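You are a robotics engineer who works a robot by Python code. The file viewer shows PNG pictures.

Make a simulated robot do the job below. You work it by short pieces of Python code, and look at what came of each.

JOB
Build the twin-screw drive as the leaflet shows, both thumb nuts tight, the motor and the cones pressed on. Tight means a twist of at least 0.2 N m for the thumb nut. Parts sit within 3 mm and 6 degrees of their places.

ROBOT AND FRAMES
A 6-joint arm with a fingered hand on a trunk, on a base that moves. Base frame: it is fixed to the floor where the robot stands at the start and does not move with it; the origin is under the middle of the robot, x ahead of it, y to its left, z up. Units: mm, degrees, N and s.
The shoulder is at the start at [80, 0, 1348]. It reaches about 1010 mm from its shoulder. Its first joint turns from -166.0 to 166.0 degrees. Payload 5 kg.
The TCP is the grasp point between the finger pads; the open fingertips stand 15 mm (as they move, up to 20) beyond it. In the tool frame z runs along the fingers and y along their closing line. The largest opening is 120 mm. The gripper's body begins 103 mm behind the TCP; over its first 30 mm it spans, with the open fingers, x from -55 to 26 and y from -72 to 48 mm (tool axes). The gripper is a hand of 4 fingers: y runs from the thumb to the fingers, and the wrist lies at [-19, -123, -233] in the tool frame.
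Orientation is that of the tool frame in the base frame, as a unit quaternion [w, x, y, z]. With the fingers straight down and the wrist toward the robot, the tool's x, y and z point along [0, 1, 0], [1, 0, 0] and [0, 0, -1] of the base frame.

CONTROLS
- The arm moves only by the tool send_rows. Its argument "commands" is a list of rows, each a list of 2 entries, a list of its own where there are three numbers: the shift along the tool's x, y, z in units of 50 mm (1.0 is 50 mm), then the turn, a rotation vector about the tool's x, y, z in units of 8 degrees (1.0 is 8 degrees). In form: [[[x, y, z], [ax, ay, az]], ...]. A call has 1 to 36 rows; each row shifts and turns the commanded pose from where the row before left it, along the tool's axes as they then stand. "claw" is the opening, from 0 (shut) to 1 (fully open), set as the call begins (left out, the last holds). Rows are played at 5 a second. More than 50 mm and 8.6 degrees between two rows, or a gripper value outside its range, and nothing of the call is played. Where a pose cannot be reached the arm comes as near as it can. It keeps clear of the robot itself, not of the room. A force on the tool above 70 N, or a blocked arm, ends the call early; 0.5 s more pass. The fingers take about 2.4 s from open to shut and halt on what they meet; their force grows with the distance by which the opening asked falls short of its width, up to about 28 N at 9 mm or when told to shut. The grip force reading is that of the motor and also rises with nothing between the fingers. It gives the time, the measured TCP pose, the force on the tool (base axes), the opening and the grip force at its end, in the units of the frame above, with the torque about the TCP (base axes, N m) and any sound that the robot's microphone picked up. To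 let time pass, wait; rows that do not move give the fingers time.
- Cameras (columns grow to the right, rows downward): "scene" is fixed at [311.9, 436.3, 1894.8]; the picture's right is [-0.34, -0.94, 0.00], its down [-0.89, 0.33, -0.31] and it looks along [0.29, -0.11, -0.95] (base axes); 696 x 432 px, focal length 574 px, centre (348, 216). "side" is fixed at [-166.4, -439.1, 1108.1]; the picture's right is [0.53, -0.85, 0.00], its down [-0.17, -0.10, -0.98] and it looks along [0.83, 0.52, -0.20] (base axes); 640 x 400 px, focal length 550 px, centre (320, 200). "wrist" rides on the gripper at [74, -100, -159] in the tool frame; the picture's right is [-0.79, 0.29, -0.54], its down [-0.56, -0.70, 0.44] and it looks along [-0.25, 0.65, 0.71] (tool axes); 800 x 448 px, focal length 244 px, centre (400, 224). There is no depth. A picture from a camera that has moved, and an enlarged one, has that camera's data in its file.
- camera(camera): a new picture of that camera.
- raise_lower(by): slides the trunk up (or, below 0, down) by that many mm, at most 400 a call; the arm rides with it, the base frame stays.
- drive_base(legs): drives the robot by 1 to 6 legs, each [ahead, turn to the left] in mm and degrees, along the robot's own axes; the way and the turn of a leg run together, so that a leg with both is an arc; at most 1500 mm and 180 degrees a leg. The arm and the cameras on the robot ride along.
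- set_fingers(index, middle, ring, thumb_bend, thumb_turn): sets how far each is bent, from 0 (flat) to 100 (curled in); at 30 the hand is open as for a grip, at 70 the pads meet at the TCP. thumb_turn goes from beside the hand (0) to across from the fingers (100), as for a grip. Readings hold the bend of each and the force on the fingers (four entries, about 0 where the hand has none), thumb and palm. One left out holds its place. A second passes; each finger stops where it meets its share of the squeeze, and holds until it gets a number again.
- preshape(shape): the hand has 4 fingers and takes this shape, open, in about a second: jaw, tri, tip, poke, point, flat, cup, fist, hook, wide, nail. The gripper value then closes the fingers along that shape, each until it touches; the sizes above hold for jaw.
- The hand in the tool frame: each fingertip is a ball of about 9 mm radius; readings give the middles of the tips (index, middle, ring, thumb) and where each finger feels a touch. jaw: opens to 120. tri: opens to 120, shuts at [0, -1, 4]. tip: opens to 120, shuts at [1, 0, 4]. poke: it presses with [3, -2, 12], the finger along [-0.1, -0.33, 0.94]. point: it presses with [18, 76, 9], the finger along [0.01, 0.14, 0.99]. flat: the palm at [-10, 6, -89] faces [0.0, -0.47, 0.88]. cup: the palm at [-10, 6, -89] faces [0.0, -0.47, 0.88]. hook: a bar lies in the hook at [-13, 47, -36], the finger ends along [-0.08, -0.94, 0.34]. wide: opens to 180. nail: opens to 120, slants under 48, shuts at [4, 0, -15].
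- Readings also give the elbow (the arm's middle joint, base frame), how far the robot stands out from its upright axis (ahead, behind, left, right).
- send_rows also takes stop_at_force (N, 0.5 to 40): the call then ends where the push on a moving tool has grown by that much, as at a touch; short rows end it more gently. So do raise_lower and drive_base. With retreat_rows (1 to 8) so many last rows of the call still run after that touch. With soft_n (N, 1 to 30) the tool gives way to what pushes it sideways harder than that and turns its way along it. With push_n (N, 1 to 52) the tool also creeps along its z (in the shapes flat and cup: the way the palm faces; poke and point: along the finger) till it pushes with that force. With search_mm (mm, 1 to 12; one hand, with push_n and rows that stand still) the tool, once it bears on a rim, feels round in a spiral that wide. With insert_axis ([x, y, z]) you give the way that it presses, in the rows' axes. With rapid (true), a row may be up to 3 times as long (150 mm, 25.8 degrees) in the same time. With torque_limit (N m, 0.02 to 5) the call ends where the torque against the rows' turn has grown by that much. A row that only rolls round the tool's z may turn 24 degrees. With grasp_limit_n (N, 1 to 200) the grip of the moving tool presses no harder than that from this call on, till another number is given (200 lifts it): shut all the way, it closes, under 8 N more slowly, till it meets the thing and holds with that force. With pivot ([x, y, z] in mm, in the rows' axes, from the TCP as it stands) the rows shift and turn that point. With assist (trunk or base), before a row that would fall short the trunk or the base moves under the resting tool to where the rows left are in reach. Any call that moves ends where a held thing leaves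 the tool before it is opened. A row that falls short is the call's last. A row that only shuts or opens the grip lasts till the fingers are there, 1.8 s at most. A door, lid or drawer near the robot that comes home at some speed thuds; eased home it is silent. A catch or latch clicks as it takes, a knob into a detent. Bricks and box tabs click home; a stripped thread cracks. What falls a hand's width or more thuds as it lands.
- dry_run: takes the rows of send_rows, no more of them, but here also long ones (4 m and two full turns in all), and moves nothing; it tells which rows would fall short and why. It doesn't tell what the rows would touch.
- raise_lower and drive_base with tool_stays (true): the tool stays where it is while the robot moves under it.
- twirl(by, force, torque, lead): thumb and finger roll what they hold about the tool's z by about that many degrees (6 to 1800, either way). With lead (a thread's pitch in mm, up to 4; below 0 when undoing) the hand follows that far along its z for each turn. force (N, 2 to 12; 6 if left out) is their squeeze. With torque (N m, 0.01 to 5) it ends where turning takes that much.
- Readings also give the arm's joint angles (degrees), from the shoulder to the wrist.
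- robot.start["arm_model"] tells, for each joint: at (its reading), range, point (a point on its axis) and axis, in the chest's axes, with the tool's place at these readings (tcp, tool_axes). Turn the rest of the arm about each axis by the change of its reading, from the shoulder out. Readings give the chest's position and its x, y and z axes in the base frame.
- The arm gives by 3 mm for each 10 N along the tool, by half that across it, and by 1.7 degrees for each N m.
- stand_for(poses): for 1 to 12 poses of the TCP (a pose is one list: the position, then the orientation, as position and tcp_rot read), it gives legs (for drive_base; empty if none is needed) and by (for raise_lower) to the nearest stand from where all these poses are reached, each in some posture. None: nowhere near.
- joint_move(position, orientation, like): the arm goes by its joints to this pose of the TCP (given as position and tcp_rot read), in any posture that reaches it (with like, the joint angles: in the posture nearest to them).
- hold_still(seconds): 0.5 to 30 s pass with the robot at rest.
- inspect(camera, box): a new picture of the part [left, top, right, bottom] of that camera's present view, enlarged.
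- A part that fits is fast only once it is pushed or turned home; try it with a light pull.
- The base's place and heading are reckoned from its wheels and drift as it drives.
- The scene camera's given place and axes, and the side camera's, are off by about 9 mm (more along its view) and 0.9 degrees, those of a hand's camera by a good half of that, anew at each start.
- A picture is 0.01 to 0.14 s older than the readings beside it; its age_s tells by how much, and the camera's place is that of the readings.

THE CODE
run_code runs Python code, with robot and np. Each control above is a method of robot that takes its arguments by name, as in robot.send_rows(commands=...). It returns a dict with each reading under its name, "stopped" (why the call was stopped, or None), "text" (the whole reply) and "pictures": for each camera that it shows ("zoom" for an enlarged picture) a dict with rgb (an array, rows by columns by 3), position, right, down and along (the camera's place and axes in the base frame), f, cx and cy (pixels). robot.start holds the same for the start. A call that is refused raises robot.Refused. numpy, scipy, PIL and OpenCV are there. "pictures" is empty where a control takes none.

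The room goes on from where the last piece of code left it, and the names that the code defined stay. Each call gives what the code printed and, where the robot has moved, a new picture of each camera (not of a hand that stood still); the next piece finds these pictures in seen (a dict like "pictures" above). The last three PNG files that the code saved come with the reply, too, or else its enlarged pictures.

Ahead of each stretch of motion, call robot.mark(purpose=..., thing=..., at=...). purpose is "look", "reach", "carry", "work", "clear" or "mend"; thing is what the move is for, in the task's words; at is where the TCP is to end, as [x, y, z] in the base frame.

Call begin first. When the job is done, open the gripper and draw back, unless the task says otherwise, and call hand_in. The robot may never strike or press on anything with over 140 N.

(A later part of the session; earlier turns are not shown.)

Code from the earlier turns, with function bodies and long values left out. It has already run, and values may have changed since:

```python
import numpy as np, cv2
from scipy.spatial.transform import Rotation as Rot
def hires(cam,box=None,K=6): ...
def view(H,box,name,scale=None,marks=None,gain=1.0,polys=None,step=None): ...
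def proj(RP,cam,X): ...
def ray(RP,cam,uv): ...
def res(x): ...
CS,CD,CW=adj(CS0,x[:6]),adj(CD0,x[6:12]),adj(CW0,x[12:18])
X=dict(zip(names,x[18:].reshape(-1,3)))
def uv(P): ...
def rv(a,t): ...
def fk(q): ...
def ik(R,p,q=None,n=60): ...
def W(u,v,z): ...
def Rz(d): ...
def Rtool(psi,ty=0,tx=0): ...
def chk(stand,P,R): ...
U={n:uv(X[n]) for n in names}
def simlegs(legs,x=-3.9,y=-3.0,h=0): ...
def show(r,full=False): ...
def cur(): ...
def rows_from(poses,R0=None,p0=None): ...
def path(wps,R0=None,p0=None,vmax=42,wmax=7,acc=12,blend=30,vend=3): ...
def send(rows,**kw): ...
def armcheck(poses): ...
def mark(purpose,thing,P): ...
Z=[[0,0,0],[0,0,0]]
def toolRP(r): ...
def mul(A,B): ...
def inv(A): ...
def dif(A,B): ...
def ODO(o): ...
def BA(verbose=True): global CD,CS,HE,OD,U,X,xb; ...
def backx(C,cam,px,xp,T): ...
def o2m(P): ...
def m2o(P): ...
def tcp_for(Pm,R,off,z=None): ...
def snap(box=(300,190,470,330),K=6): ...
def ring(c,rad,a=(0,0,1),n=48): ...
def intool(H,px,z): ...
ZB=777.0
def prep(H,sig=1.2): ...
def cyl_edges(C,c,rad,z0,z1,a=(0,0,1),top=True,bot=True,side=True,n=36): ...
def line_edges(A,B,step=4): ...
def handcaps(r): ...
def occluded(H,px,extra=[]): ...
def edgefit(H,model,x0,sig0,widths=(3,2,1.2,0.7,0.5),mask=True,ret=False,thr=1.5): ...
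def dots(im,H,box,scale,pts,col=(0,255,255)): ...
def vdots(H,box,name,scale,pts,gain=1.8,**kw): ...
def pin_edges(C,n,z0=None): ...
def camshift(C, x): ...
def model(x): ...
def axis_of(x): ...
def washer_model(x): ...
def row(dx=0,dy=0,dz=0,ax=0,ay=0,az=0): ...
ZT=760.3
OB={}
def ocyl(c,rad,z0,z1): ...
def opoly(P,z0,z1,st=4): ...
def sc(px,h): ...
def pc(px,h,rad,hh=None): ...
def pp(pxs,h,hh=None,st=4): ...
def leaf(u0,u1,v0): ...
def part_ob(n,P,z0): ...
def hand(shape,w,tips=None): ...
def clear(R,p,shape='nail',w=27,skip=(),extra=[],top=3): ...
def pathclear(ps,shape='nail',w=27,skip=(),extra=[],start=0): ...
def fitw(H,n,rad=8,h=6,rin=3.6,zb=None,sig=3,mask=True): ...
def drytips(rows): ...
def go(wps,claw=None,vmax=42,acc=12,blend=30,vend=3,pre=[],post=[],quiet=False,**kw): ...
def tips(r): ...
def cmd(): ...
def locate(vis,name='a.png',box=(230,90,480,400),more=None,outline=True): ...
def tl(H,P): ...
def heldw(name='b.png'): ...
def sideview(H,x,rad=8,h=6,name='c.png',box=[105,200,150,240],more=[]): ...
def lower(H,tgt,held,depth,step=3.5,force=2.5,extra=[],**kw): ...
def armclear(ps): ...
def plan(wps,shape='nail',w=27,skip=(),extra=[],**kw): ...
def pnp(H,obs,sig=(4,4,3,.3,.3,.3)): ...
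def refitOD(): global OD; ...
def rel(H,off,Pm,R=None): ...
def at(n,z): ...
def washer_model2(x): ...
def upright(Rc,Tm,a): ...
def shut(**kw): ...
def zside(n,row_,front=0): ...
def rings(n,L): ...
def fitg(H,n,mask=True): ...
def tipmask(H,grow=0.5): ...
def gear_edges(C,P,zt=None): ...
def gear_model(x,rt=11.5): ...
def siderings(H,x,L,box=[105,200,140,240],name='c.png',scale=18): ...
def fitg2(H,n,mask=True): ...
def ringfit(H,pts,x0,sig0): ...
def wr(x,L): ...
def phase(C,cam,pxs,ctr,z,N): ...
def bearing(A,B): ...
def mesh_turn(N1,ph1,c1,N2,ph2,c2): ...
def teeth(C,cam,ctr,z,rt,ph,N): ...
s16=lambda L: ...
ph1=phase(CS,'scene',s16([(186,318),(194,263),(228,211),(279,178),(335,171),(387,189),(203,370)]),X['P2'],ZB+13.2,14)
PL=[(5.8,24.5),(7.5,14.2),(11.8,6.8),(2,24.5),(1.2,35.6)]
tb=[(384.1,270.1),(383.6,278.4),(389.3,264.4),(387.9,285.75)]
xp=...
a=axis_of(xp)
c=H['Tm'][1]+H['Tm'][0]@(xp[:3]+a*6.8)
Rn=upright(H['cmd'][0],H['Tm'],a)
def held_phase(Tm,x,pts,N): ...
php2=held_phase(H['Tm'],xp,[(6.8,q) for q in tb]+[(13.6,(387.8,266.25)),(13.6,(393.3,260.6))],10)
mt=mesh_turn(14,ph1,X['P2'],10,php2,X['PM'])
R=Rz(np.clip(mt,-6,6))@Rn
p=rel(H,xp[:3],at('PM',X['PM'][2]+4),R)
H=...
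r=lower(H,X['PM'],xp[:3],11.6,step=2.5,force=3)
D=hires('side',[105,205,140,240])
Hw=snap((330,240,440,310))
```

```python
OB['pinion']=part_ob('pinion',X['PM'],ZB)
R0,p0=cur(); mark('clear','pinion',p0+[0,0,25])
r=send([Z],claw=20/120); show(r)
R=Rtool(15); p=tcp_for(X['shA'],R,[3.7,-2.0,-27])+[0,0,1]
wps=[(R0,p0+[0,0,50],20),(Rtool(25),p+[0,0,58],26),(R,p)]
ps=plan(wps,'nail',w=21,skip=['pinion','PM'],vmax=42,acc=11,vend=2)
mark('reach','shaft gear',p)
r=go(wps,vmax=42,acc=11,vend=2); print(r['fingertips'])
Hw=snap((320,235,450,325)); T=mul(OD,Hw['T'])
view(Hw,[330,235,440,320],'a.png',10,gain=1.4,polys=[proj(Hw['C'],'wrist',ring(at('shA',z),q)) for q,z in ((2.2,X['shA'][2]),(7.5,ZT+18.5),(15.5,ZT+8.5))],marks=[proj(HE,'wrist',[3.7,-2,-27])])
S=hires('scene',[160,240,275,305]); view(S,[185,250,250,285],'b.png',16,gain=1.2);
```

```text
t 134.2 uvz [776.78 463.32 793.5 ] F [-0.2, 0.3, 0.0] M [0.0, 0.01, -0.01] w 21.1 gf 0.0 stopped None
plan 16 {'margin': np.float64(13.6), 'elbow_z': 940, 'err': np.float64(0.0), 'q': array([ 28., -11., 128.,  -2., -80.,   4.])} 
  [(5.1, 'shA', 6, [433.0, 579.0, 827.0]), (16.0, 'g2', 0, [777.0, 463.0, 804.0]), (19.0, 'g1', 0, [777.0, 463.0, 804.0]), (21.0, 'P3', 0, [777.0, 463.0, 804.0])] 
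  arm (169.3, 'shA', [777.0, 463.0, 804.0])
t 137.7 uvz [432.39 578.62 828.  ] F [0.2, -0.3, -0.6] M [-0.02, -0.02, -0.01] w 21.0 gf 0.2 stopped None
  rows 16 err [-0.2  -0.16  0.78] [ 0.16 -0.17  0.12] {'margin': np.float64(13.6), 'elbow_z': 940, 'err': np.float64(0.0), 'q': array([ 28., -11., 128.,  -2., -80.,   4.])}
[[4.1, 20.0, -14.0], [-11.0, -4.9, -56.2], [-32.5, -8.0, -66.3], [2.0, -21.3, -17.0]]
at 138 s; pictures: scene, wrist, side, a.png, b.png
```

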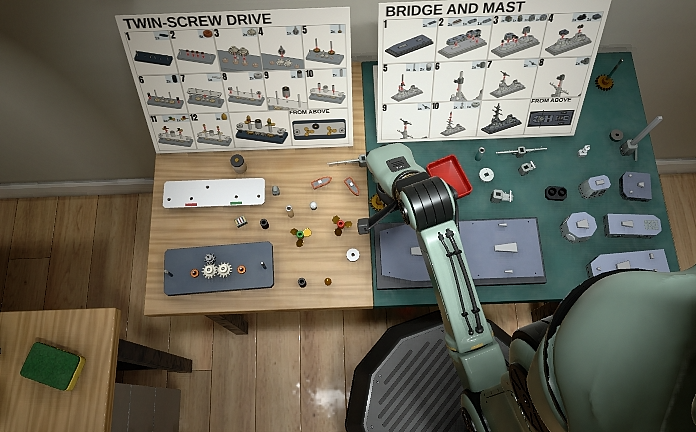

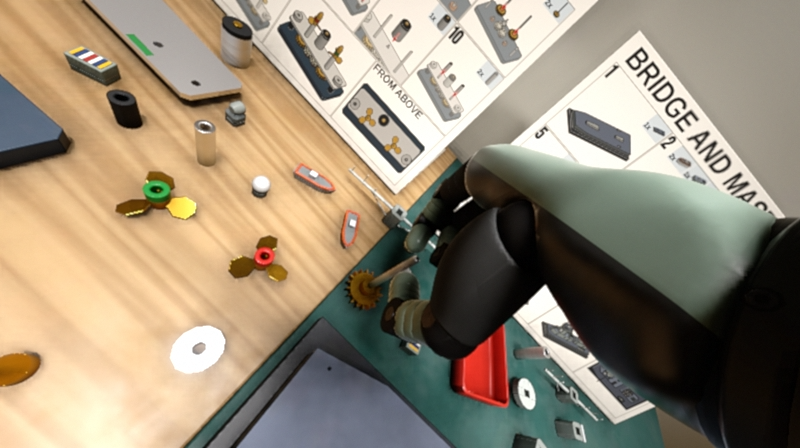

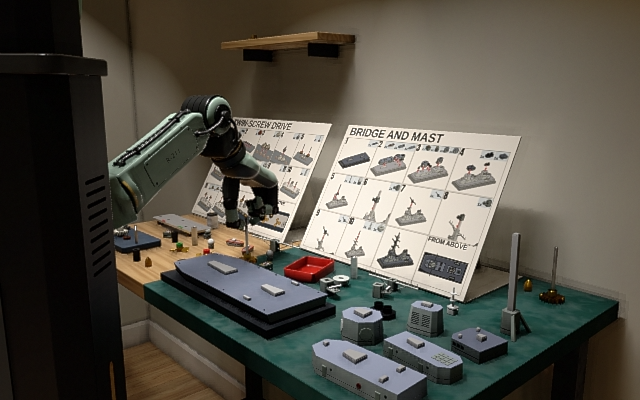

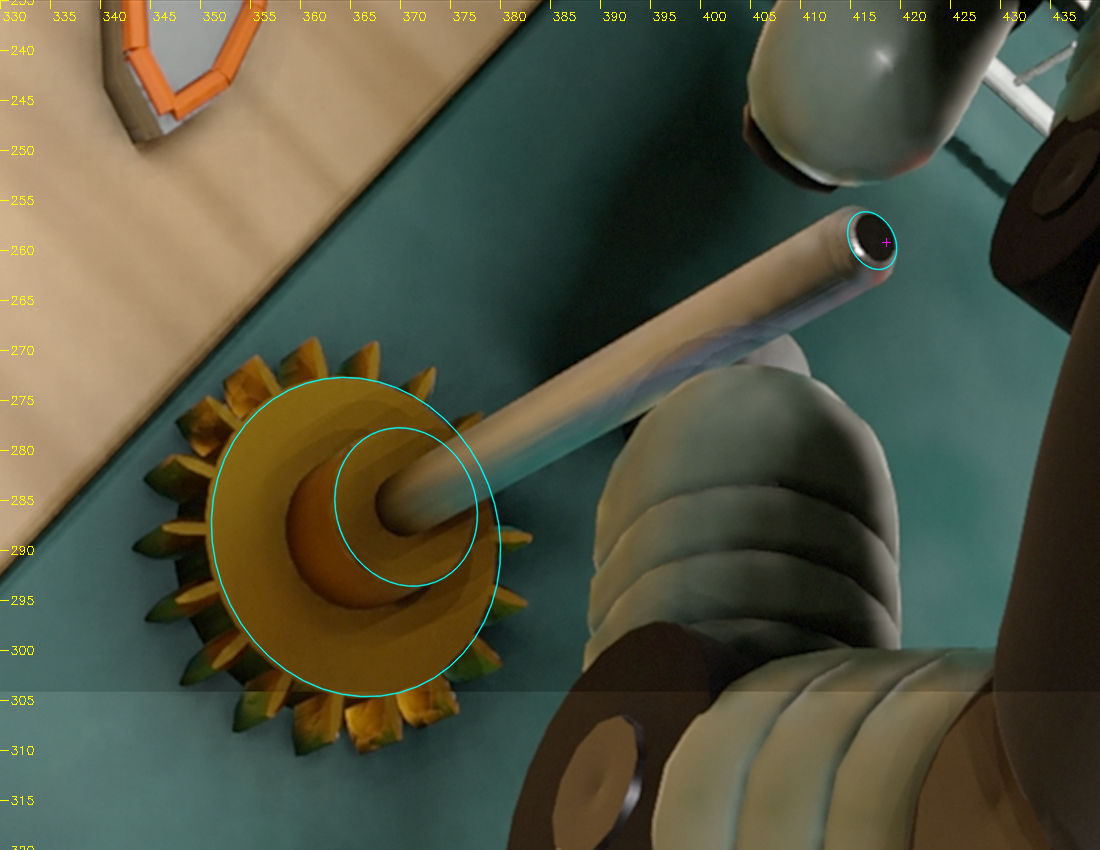

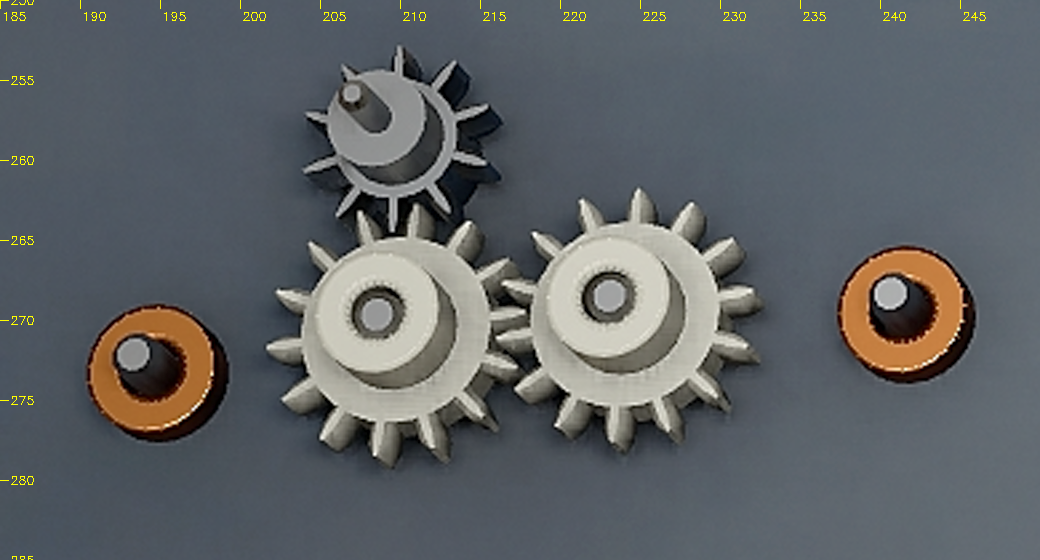

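```python
phs=phase(Hw['C'],'wrist',[(346.3,287.8),(347.5,280.7),(350.7,274.7),(347.7,295.1),(383.2,288.7),(382.8,295.3),(367.7,269.2),(361.5,268.8)],X['shA'],ZT+7.8,18)
cand=[ps_ for ps_ in np.arange(20,60,0.5) if abs(mesh_turn(14,ph1,X['P2'],18,phs+ps_-15,X['P1']))<0.3]; print(cand)
r=shut(grasp_limit_n=12); del OB['shA']
sext=[([4,-2,61],[4,-2,61.1],20),([4,-2,-27],[4,-2,60],3)]
psi=min(cand,key=lambda v:abs(v-38))
R0,p0=cur(); R=Rtool(psi); p=tcp_for(X['P1'],R,[4,-2.5,0],X['P1'][2]+65.5+10)
wps=[(R0,p0+[0,0,82],30),(R,p+[0,0,42],28),(R,p)]
ps=plan(wps,'nail',w=6,skip=['P1'],extra=sext,vmax=30,acc=6,vend=1.5)
```

```text
teeth [-4.8 -4.6 -4.5 -5.1 -3.9 -3.7 -4.  -4. ] r [20.  19.9 20.  19.9 19.6 19.6 19.9 19.9]
[np.float64(22.0), np.float64(42.0)]
t 139.4 uvz [432.42 578.71 828.  ] F [0.3, 0.7, -0.3] M [0.03, -0.02, -0.03] w 0.7 gf 12.1 stopped None
  tips [5.8, 7.2, -14.8] [3.7, -14.4, -17.1] touch [[5.0, -0.1, -14.4], -, -, [3.7, -4.6, -17.1]] ff [9.9, 0.0, 0.0, 0.0, 9.8, 0.0]
plan 23 {'margin': np.float64(9.7), 'elbow_z': 940, 'err': np.float64(0.0), 'q': array([-21.,  14., 106., -16., -86.,  23.])} 
  [(0.4, 'g1', 19, [804.0, 440.0, 865.0]), (0.7, 'wC', 19, [804.0, 440.0, 865.0]), (6.8, 'base', 19, [804.0, 440.0, 865.0]), (9.7, 'P2', 19, [804.0, 440.0, 865.0])] 
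  arm (279.2, 'b3', [432.0, 579.0, 834.0])
at 139 s; pictures: scene, wrist, side
```

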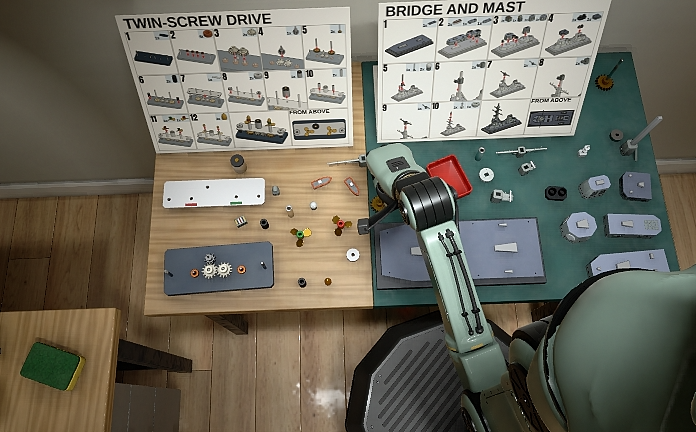

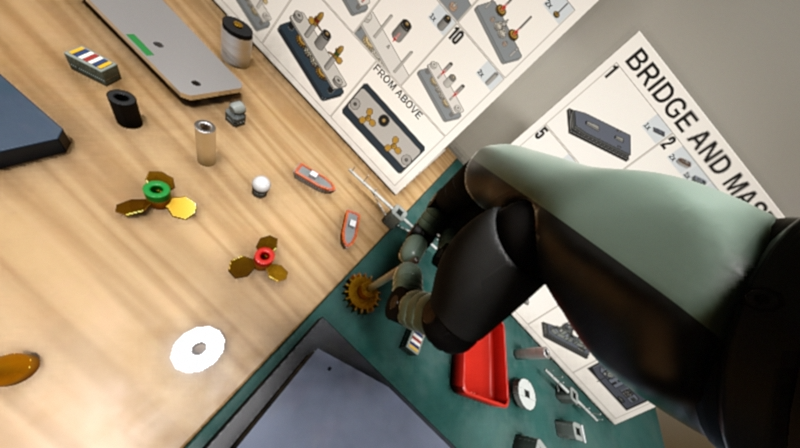

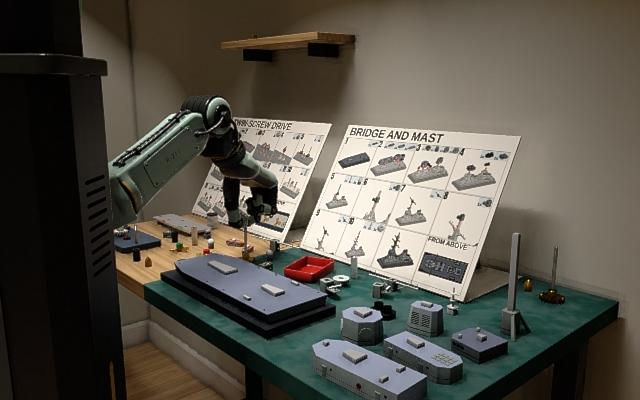

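```python
p=p+[0,0,9]; wps=[(R0,p0+[0,0,82],30),(R,p+[0,0,33],26),(R,p)]
mark('carry','shaft gear',p-[0,0,25])
r=go(wps,vmax=30,acc=6,vend=1.5); tips(r)
if not r['stopped']:
    H=locate(['postL','P4','postR'],box=(220,150,480,448),more=lambda C:gear_edges(C,X['P3'],ZB+24)); print('pin in tool',tl(H,X['P1']))
    Hw=snap((320,240,450,312)); x0=[4,-2.5,65.5,0,0]; SL=[(19.9,7.3),(15.5,8),(7.5,18),(3,18),(2,92.4)]
    view(Hw,[335,245,430,312],'b.png',13,gain=1.6,polys=wr(x0,SL)); D=siderings(H,x0,[(19.9,0.7),(19.9,7.3)],box=[108,205,128,230],scale=24)
```

```text
t 144.5 uvz [802.9  440.68 873.5 ] F [-0.1, 0.7, -0.9] M [-0.01, -0.02, -0.01] w 0.1 gf 11.9 stopped None
  rows 23 err [ 0.22 -0.72 -0.32] [ 0.13 -0.22  0.14] {'margin': np.float64(9.7), 'elbow_z': 940, 'err': np.float64(0.0), 'q': array([-21.,  14., 107., -16., -87.,  23.])}
  tips [5.8, 7.2, -14.8] [3.7, -14.4, -17.1] touch [[5.1, 1.3, -14.8], -, -, [3.8, -4.9, -16.5]] ff [9.7, 0.1, 0.0, 0.0, 9.5, 0.1]
  fit n=315/350 med 0.11 px x [ 0.44  0.63  0.3  -0.15  0.08  0.33] sd [0.11 0.08 0.12 0.05 0.08 0.03]
  true-cmd [-0.52 -0.3   1.3  -0.02  0.03 -0.44]
pin in tool [ 4.16 -2.7  83.48]
at 145 s; pictures: scene, wrist, side, a.png, b.png, c.png
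```

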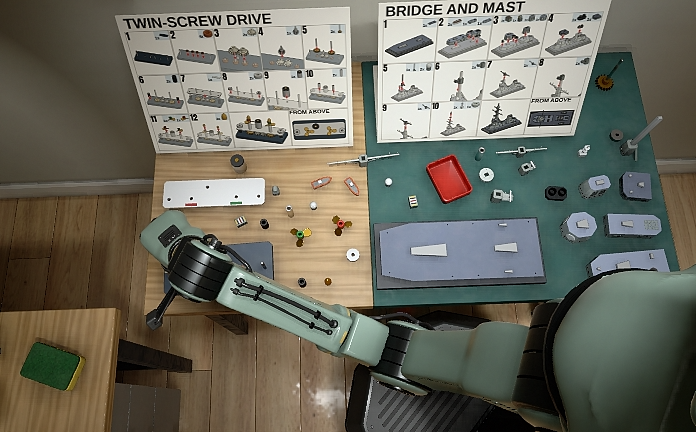

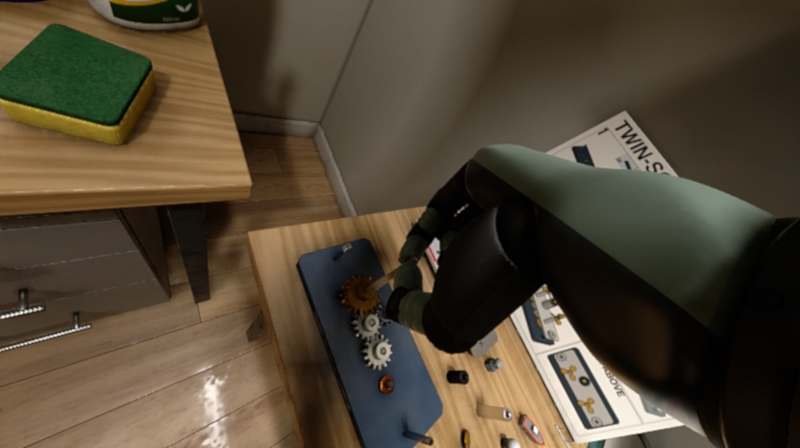

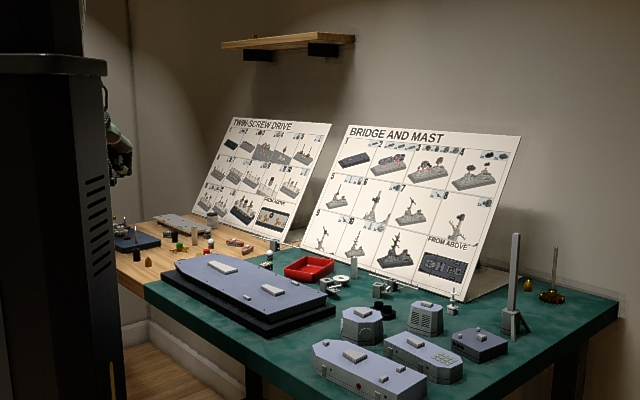

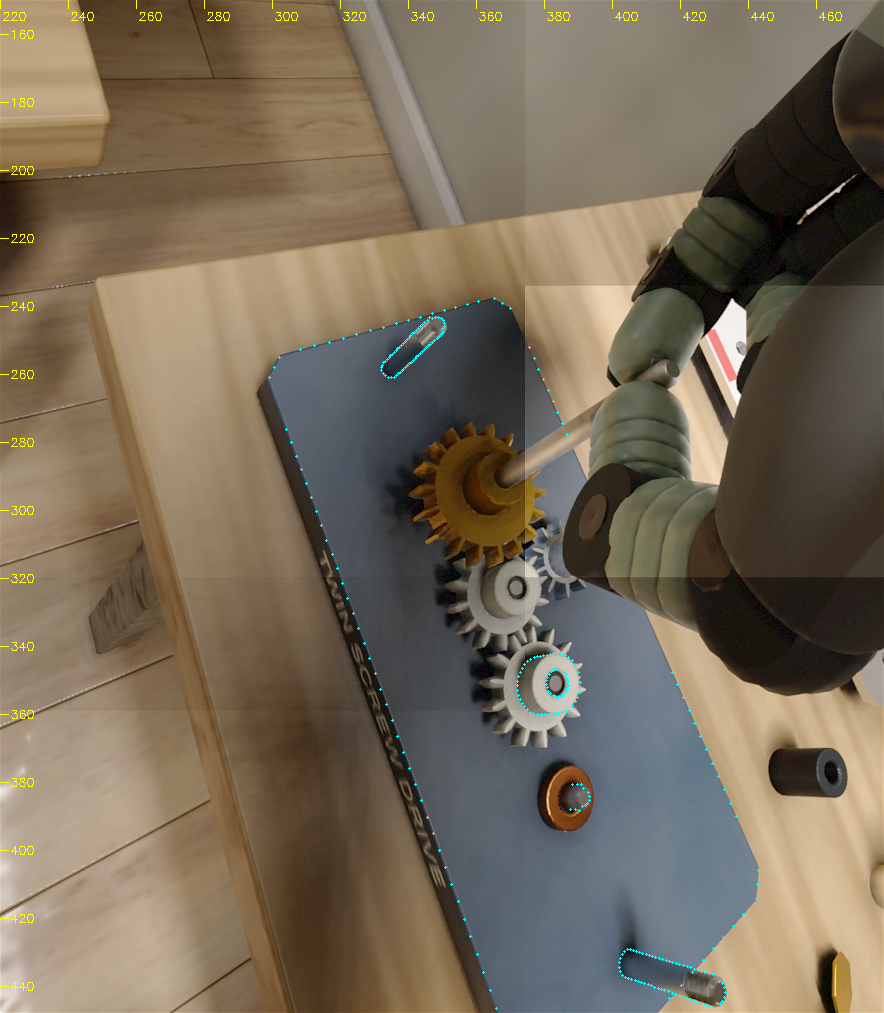

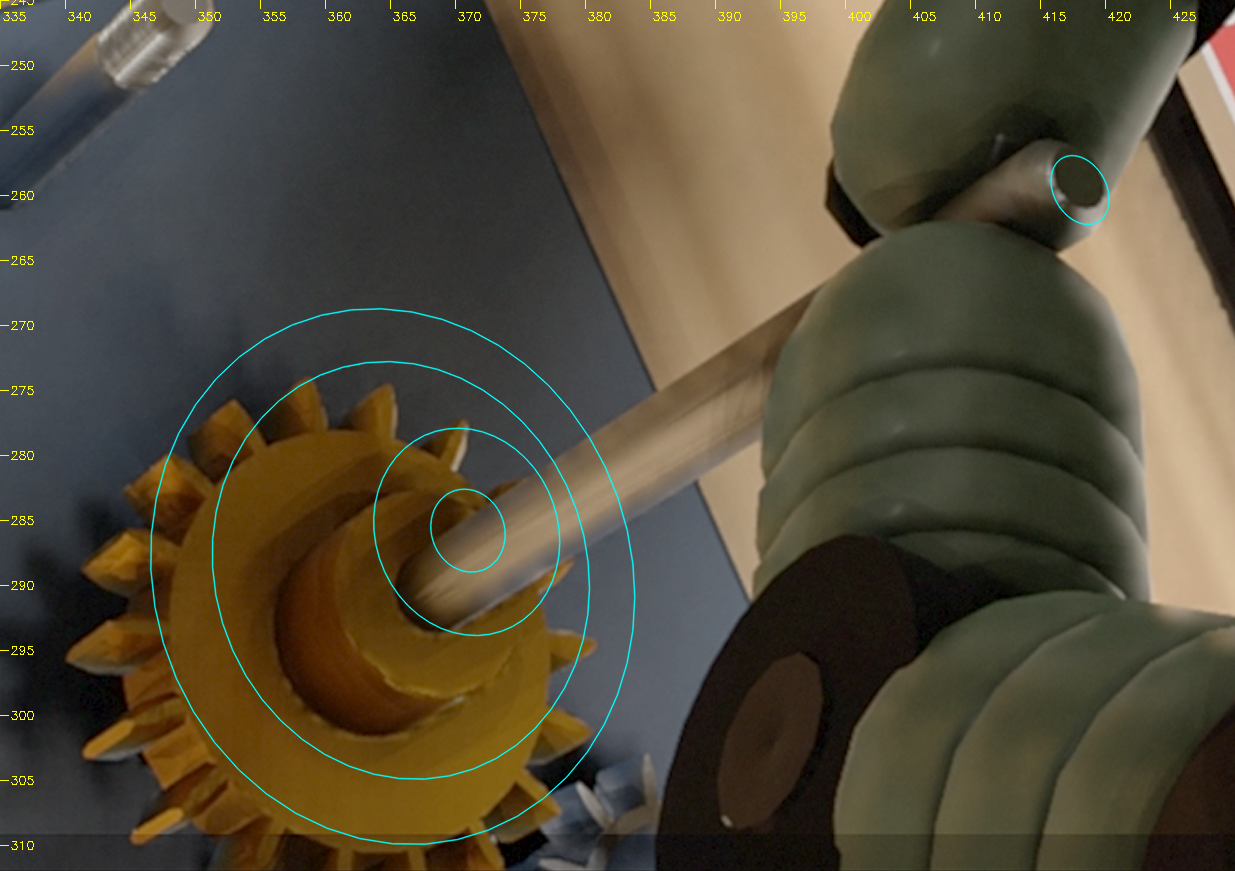

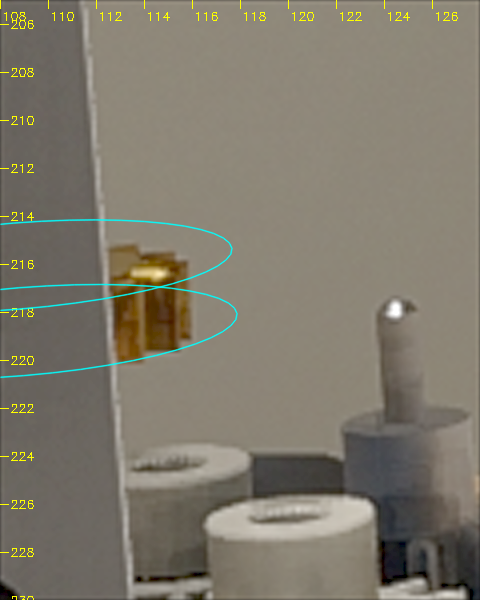

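```python
tt=[(380.9,294.6),(380.4,301.4),(377.9,307.5),(370.9,277.4),(365.1,274.6),(353.1,275.7)]; tb=[(340.1,295.6),(341.4,302.9),(341.2,288.8)]
xs=ringfit(H,[('wrist',0,92.4,[(418.1,259.15)],.15),('wrist',15.5,8,[(348.1,291.9),(351.5,282.5),(361.2,278.1),(377.2,297.3),(371.9,308.1),(352.3,304.6)],.2),('wrist',7.5,8,[(356,292.7),(364.2,301.5)],.2),('wrist',3,18,[(365.5,290),(368.5,293.5)],.25),('wrist',19.9,7.3,tt,.25),('wrist',19.9,0.7,tb,.25),('side',19.9,0.7,[(115.9,219.3),(113.9,220.1)],.2)],[5,-8,65.3,0,4],np.array([4,4,0.8,8,8]))
def shaft_model(x):
    a=axis_of(x); return HE,cyl_edges(HE,x[:3],15.5,8,8,a,bot=False,side=False,n=72)+cyl_edges(HE,x[:3],7.5,8,18,a,top=False,n=40)+cyl_edges(HE,x[:3],3,18,91,a,top=False,n=16)+cyl_edges(HE,x[:3],1.8,92.4,92.4,a,bot=False,side=False,n=16)
xs2=edgefit(Hw,shaft_model,xs,np.array([1,1,0.3,2,2]),widths=(.8,.6,.5),mask=tipmask(Hw))
phs2=held_phase(H['Tm'],xs,[(7.3,q) for q in tt]+[(0.7,q) for q in tb],18); mt=mesh_turn(14,ph1,X['P2'],18,phs2,X['P1']); print(mt)
xs=(xs+xs2)/2
R=Rz(mt)@upright(H['cmd'][0],H['Tm'],axis_of(xs)); p=rel(H,xs[:3],at('P1',X['P1'][2]+4.5),R); p1=rel(H,xs[:3],at('P1',X['P1'][2]+14),R)
r=go([(R,p1,5),(R,p)],vmax=12,acc=6,vend=2); tips(r)
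H=locate(['postL','P4','postR'],box=(220,150,480,448),more=lambda C:gear_edges(C,X['P3'],ZB+24),name=None); print('pin in tool',tl(H,X['P1']))
Hw=snap((320,245,450,318)); xs=edgefit(Hw,shaft_model,xs,np.array([1,1,0.3,2,2]),widths=(1.5,.8,.6,.5),mask=tipmask(Hw)); vdots(Hw,[335,250,430,318],'b.png',12,Hw['all'],gain=1.6)
print('axis',H['Tm'][0]@axis_of(xs)*57.3)
```

```text
x [ 4.91 -9.45 65.21 -0.5   4.52] sd [0.11 0.17 0.29 0.11 0.14] res [-0.1  0.  -0.1  0.1 -0.5 -0.2  0.8  0.6  0.1 -1.  -0.5 -1.   1.   0.3 -0.4  0.5  0.4 -0.7  0.8  1.2 -0.1 -0.1  0.7]
  fit n=164/224 med 0.08 px x [ 4.91 -9.65 65.09 -0.4   4.87] sd [0.11 0.15 0.28 0.15 0.23]
  teeth [2.4 2.7 2.9 1.2 0.9 0.4 3.1 2.3 4.2]
0.2989221397948667
t 145.5 uvz [805.77 439.78 861.6 ] F [0.5, -0.3, -0.5] M [0.0, 0.03, -0.01] w 0.1 gf 12.2 stopped None
  rows 4 err [-1.56  1.28  0.73] [ 0.02 -0.11 -0.07] {'margin': np.float64(30.2), 'elbow_z': 957, 'err': np.float64(0.0), 'q': array([-22.,  11., 107., -18., -81.,  24.])}
  tips [5.8, 7.2, -14.8] [3.7, -14.4, -17.1] touch [[5.1, 1.0, -15.1], -, -, [4.0, -4.6, -14.7]] ff [9.7, 0.0, 0.1, 0.0, 9.6, 0.0]
  fit n=249/350 med 0.11 px x [ 0.69 -0.5  -0.15 -0.03  0.17  0.42] sd [0.11 0.06 0.11 0.04 0.09 0.03]
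  true-cmd [ 0.7   0.16 -0.21  0.    0.05 -0.28]
pin in tool [ 3.8  -9.97 70.79]
  fit n=165/224 med 0.08 px x [  5.36 -10.1   64.94  -0.6    5.01] sd [0.13 0.17 0.35 0.16 0.24]
axis [ 0.38 -0.01 57.3 ]
at 146 s; pictures: scene, wrist, side, b.png
```

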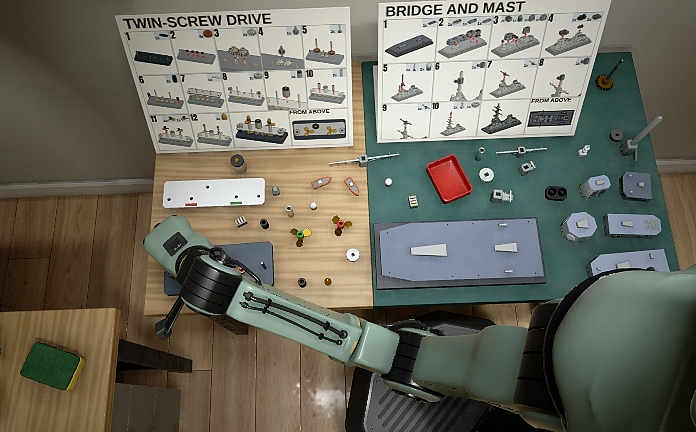

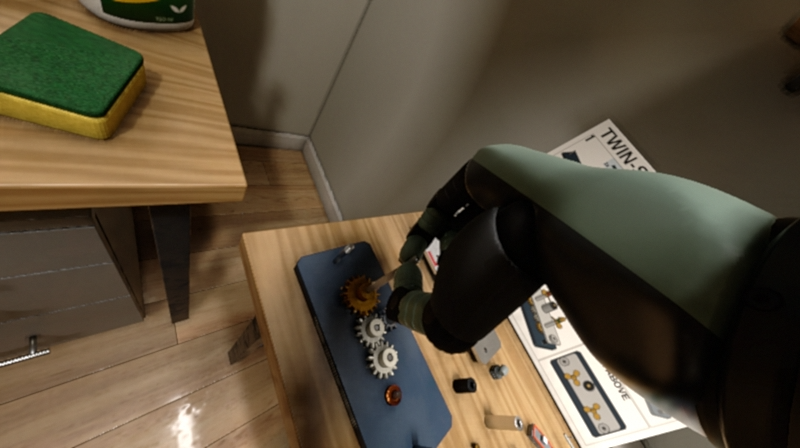

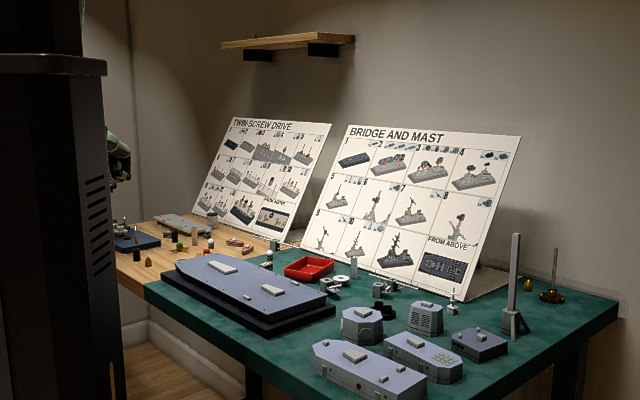

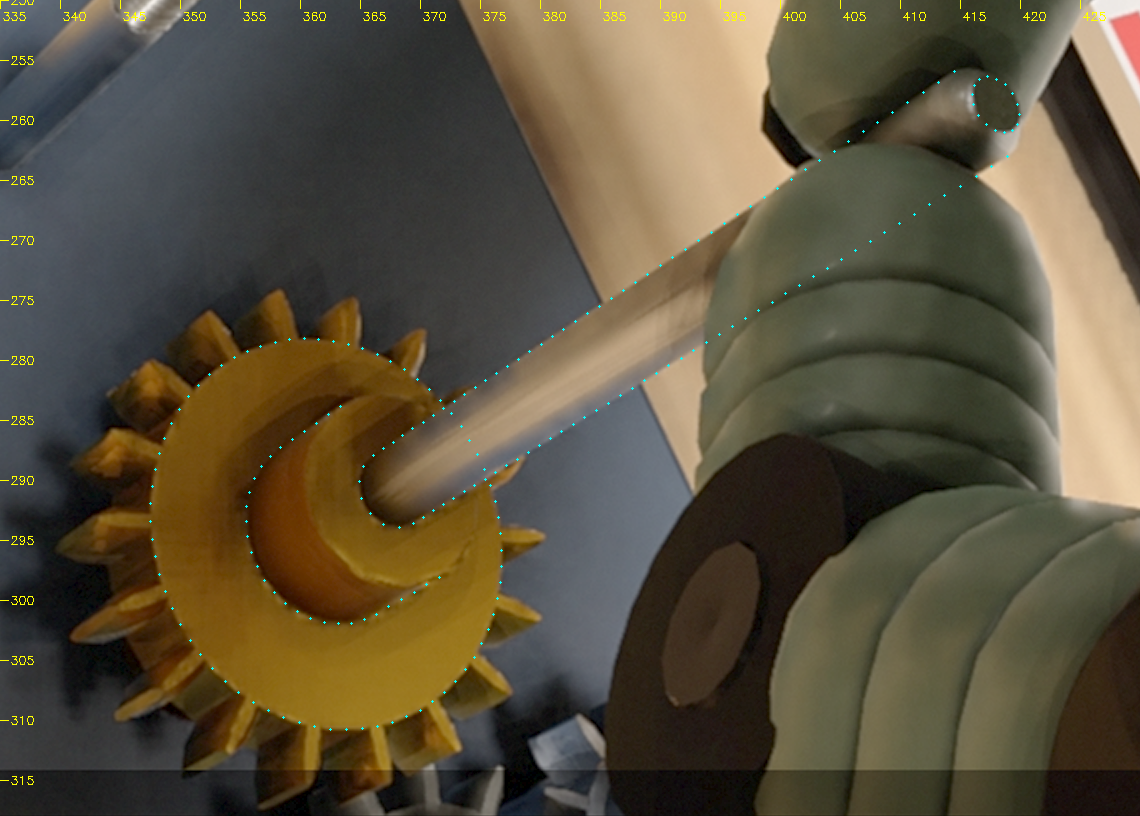

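```python
r=lower(H,X['P1'],xs[:3],7.0,step=2,force=3)
H=locate(['postL','P4','postR'],box=(220,150,480,448),more=lambda C:gear_edges(C,X['P3'],ZB+24),name=None); print('pin in tool',tl(H,X['P1']))
Hw=snap((320,245,450,318)); xs=edgefit(Hw,shaft_model,xs,np.array([1,1,0.3,2,2]),widths=(1.5,.8,.6,.5),mask=tipmask(Hw))
print('gear bottom',uv(H['Tm'][1]+H['Tm'][0]@xs[:3]),U['P1'],'axis',H['Tm'][0]@axis_of(xs)*57.3); view(H,[325,255,420,350],'b.png',9,gain=1.6);
```

```text
lateral [-1.59  0.61  0.06] gap 5.8 rows 8
t 147.6 uvz [804.41 442.83 850.  ] F [-0.2, -0.5, -0.5] M [-0.04, 0.0, 0.02] w 0.3 gf 12.1 stopped None
  tips [5.8, 7.2, -14.8] [3.7, -14.4, -17.1] touch [[6.5, 1.1, -14.2], -, -, [3.6, -5.5, -15.3]] ff [10.1, 0.1, 0.0, 0.0, 10.2, 0.1]
  went 11.6 of 12.8
  fit n=238/350 med 0.11 px x [ 0.37  0.13 -0.6  -0.11  0.16  0.4 ] sd [0.09 0.05 0.1  0.04 0.08 0.03]
  true-cmd [ 0.08 -0.33 -0.23  0.08  0.1  -0.21]
pin in tool [ 6.03 -9.81 58.74]
  fit n=170/224 med 0.08 px x [  6.25 -10.37  64.78  -1.01   5.03] sd [0.11 0.15 0.3  0.14 0.21]
gear bottom [809.04 433.95 783.24] [808.96 434.12 789.32] axis [ 0.65 -0.39 57.29]
at 148 s; pictures: scene, wrist, side, b.png
```

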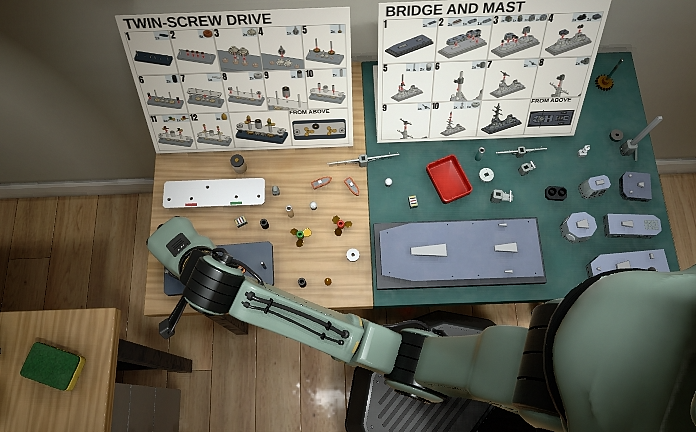

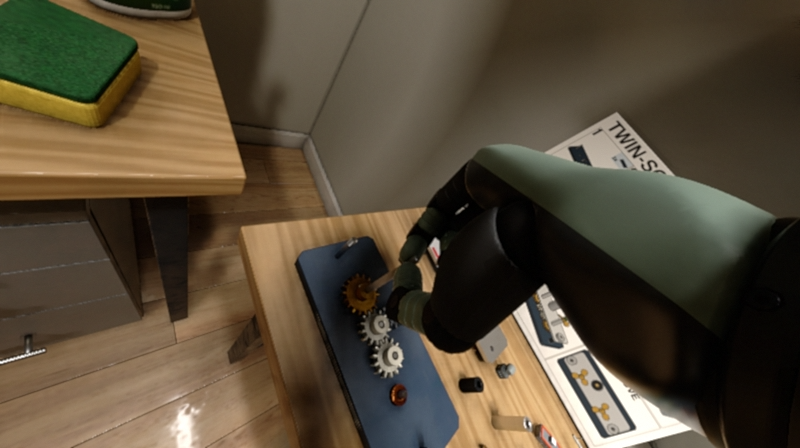

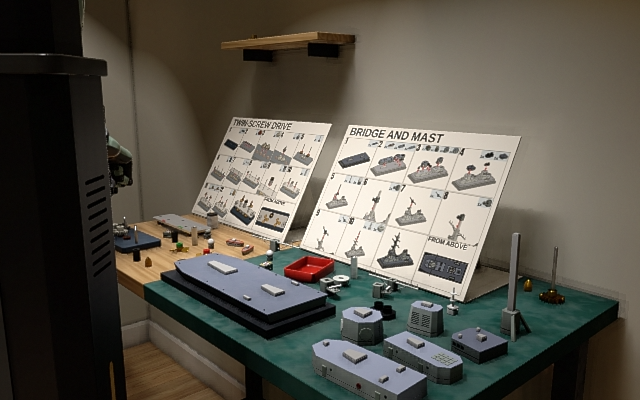

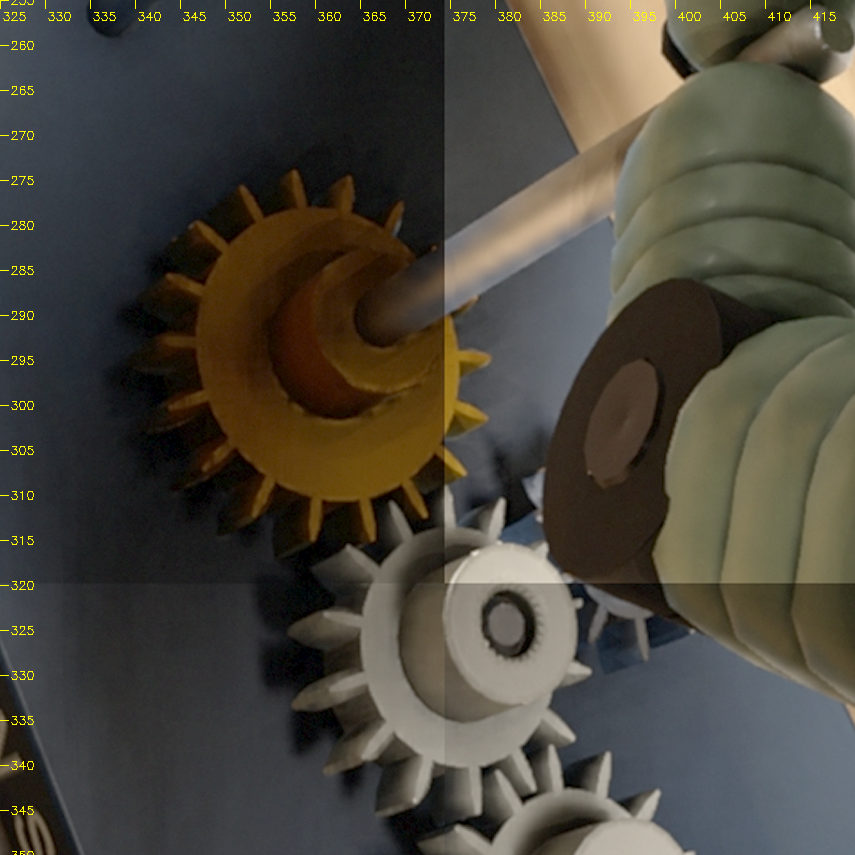

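```python
OB['shA']=part_ob('shA',X['P1'],ZB+6)
for psi in (-50,-40,-30,-20,-10,0):
    R=Rtool(psi); p=tcp_for(X['shB'],R,[4.3,-2.0,-27])+[0,0,1]; print(psi,clear(R,p,'nail',21,skip=['shB'],top=3),armcheck([(R,p)]))
R0,p0=cur(); R=Rtool(-20); p=tcp_for(X['shB'],R,[4.3,-2.0,-27])+[0,0,1.3]
wps=[(R0,p0+[0,0,52],22),(Rtool(15),W(450,590,925),80),(Rtool(-15),W(70,700,948),60),(R,p+[0,0,110],40),(R,p)]
ps=plan(wps,'nail',w=21,skip=['shB'],vmax=48,acc=11,vend=2)
```

```text
-50 [(-5.8, 'leafR', 17), (41.6, 'wall', 5), (64.9, 'coneB', 0)] {'margin': np.float64(50.0), 'elbow_z': 1044, 'err': np.float64(0.0), 'q': array([ 75.,  36.,  63., -14., -65.,  24.])}
-40 [(13.2, 'leafR', 17), (35.3, 'wall', 5), (66.8, 'coneB', 0)] {'margin': np.float64(51.9), 'elbow_z': 1042, 'err': np.float64(0.0), 'q': array([ 77.,  36.,  64.,  -7., -63.,  11.])}
-30 [(30.2, 'wall', 5), (31.3, 'leafR', 17), (68.8, 'coneB', 0)] {'margin': np.float64(52.8), 'elbow_z': 1044, 'err': np.float64(0.0), 'q': array([ 79.,  36.,  63.,   1., -62.,  -2.])}
-20 [(26.4, 'wall', 5), (48.0, 'leafR', 17), (70.8, 'coneB', 0)] {'margin': np.float64(52.8), 'elbow_z': 1051, 'err': np.float64(0.0), 'q': array([ 81.,  38.,  60.,   9., -62., -15.])}
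-10 [(24.3, 'wall', 5), (58.4, 'leafR', 14), (69.8, 'coneB', 3)] {'margin': np.float64(51.9), 'elbow_z': 1061, 'err': np.float64(0.0), 'q': array([ 83.,  40.,  56.,  17., -63., -29.])}
0 [(23.5, 'wall', 5), (63.1, 'leafR', 14), (67.5, 'coneB', 3)] {'margin': np.float64(48.8), 'elbow_z': 1077, 'err': np.float64(0.0), 'q': array([ 84.,  43.,  51.,  24., -65., -42.])}
plan 29 {'margin': np.float64(9.8), 'elbow_z': 941, 'err': np.float64(0.0), 'q': array([ 81.,  38.,  60.,   9., -62., -15.])} 
  [(4.2, 'shA', 0, [804.0, 443.0, 861.0]), (18.9, 'leafR', 4, [2.0, 763.0, 943.0]), (26.4, 'wall', 5, [-79.0, 838.0, 864.0]), (58.9, 'postL', 3, [804.0, 443.0, 861.0])] 
  arm (103.6, 'mast', [-79.0, 838.0, 828.0])
at 148 s; pictures: none, as the robot has not moved
```

```python
wps[2]=(Rtool(-15),W(50,690,948),60)
mark('clear','shaft gear',p0+[0,0,35])
r=send([Z],claw=24/120); show(r)
mark('reach','shaft gear',p)
r=go(wps,vmax=48,acc=11,vend=2,claw=24/120); print(r['fingertips'])
Hw=snap((320,235,450,325))
view(Hw,[330,235,440,320],'a.png',10,gain=1.6,polys=[proj(Hw['C'],'wrist',ring(at('shB',z),q)) for q,z in ((2.2,X['shB'][2]),(7.5,ZT+18.5),(15.5,ZT+8.5))],marks=[proj(HE,'wrist',[4.3,-2,-27])])
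S=hires('scene',[160,240,275,305]); view(S,[170,245,250,290],'b.png',14,gain=1.2,marks=[proj(CS,'scene',at('P1',ZB+6+92.4))]);
```

```text
t 149.3 uvz [803.75 442.72 848.4 ] F [-0.1, -0.4, 0.3] M [0.01, 0.01, 0.0] w 26.1 gf 0.1 stopped None
t 155.6 uvz [-80.06 837.5  826.6 ] F [-0.4, -0.3, -0.6] M [0.01, -0.01, 0.01] w 25.5 gf 0.0 stopped None
  rows 29 err [-0.9  -0.64 -0.94] [0.1  0.05 0.11] {'margin': np.float64(9.5), 'elbow_z': 941, 'err': np.float64(0.0), 'q': array([ 81.,  38.,  60.,   9., -62., -15.])}
[[3.3, 22.0, -15.4], [-11.0, -3.7, -55.8], [-33.3, -7.3, -65.1], [2.8, -22.6, -16.2]]
at 156 s; pictures: scene, wrist, side, a.png, b.png
```

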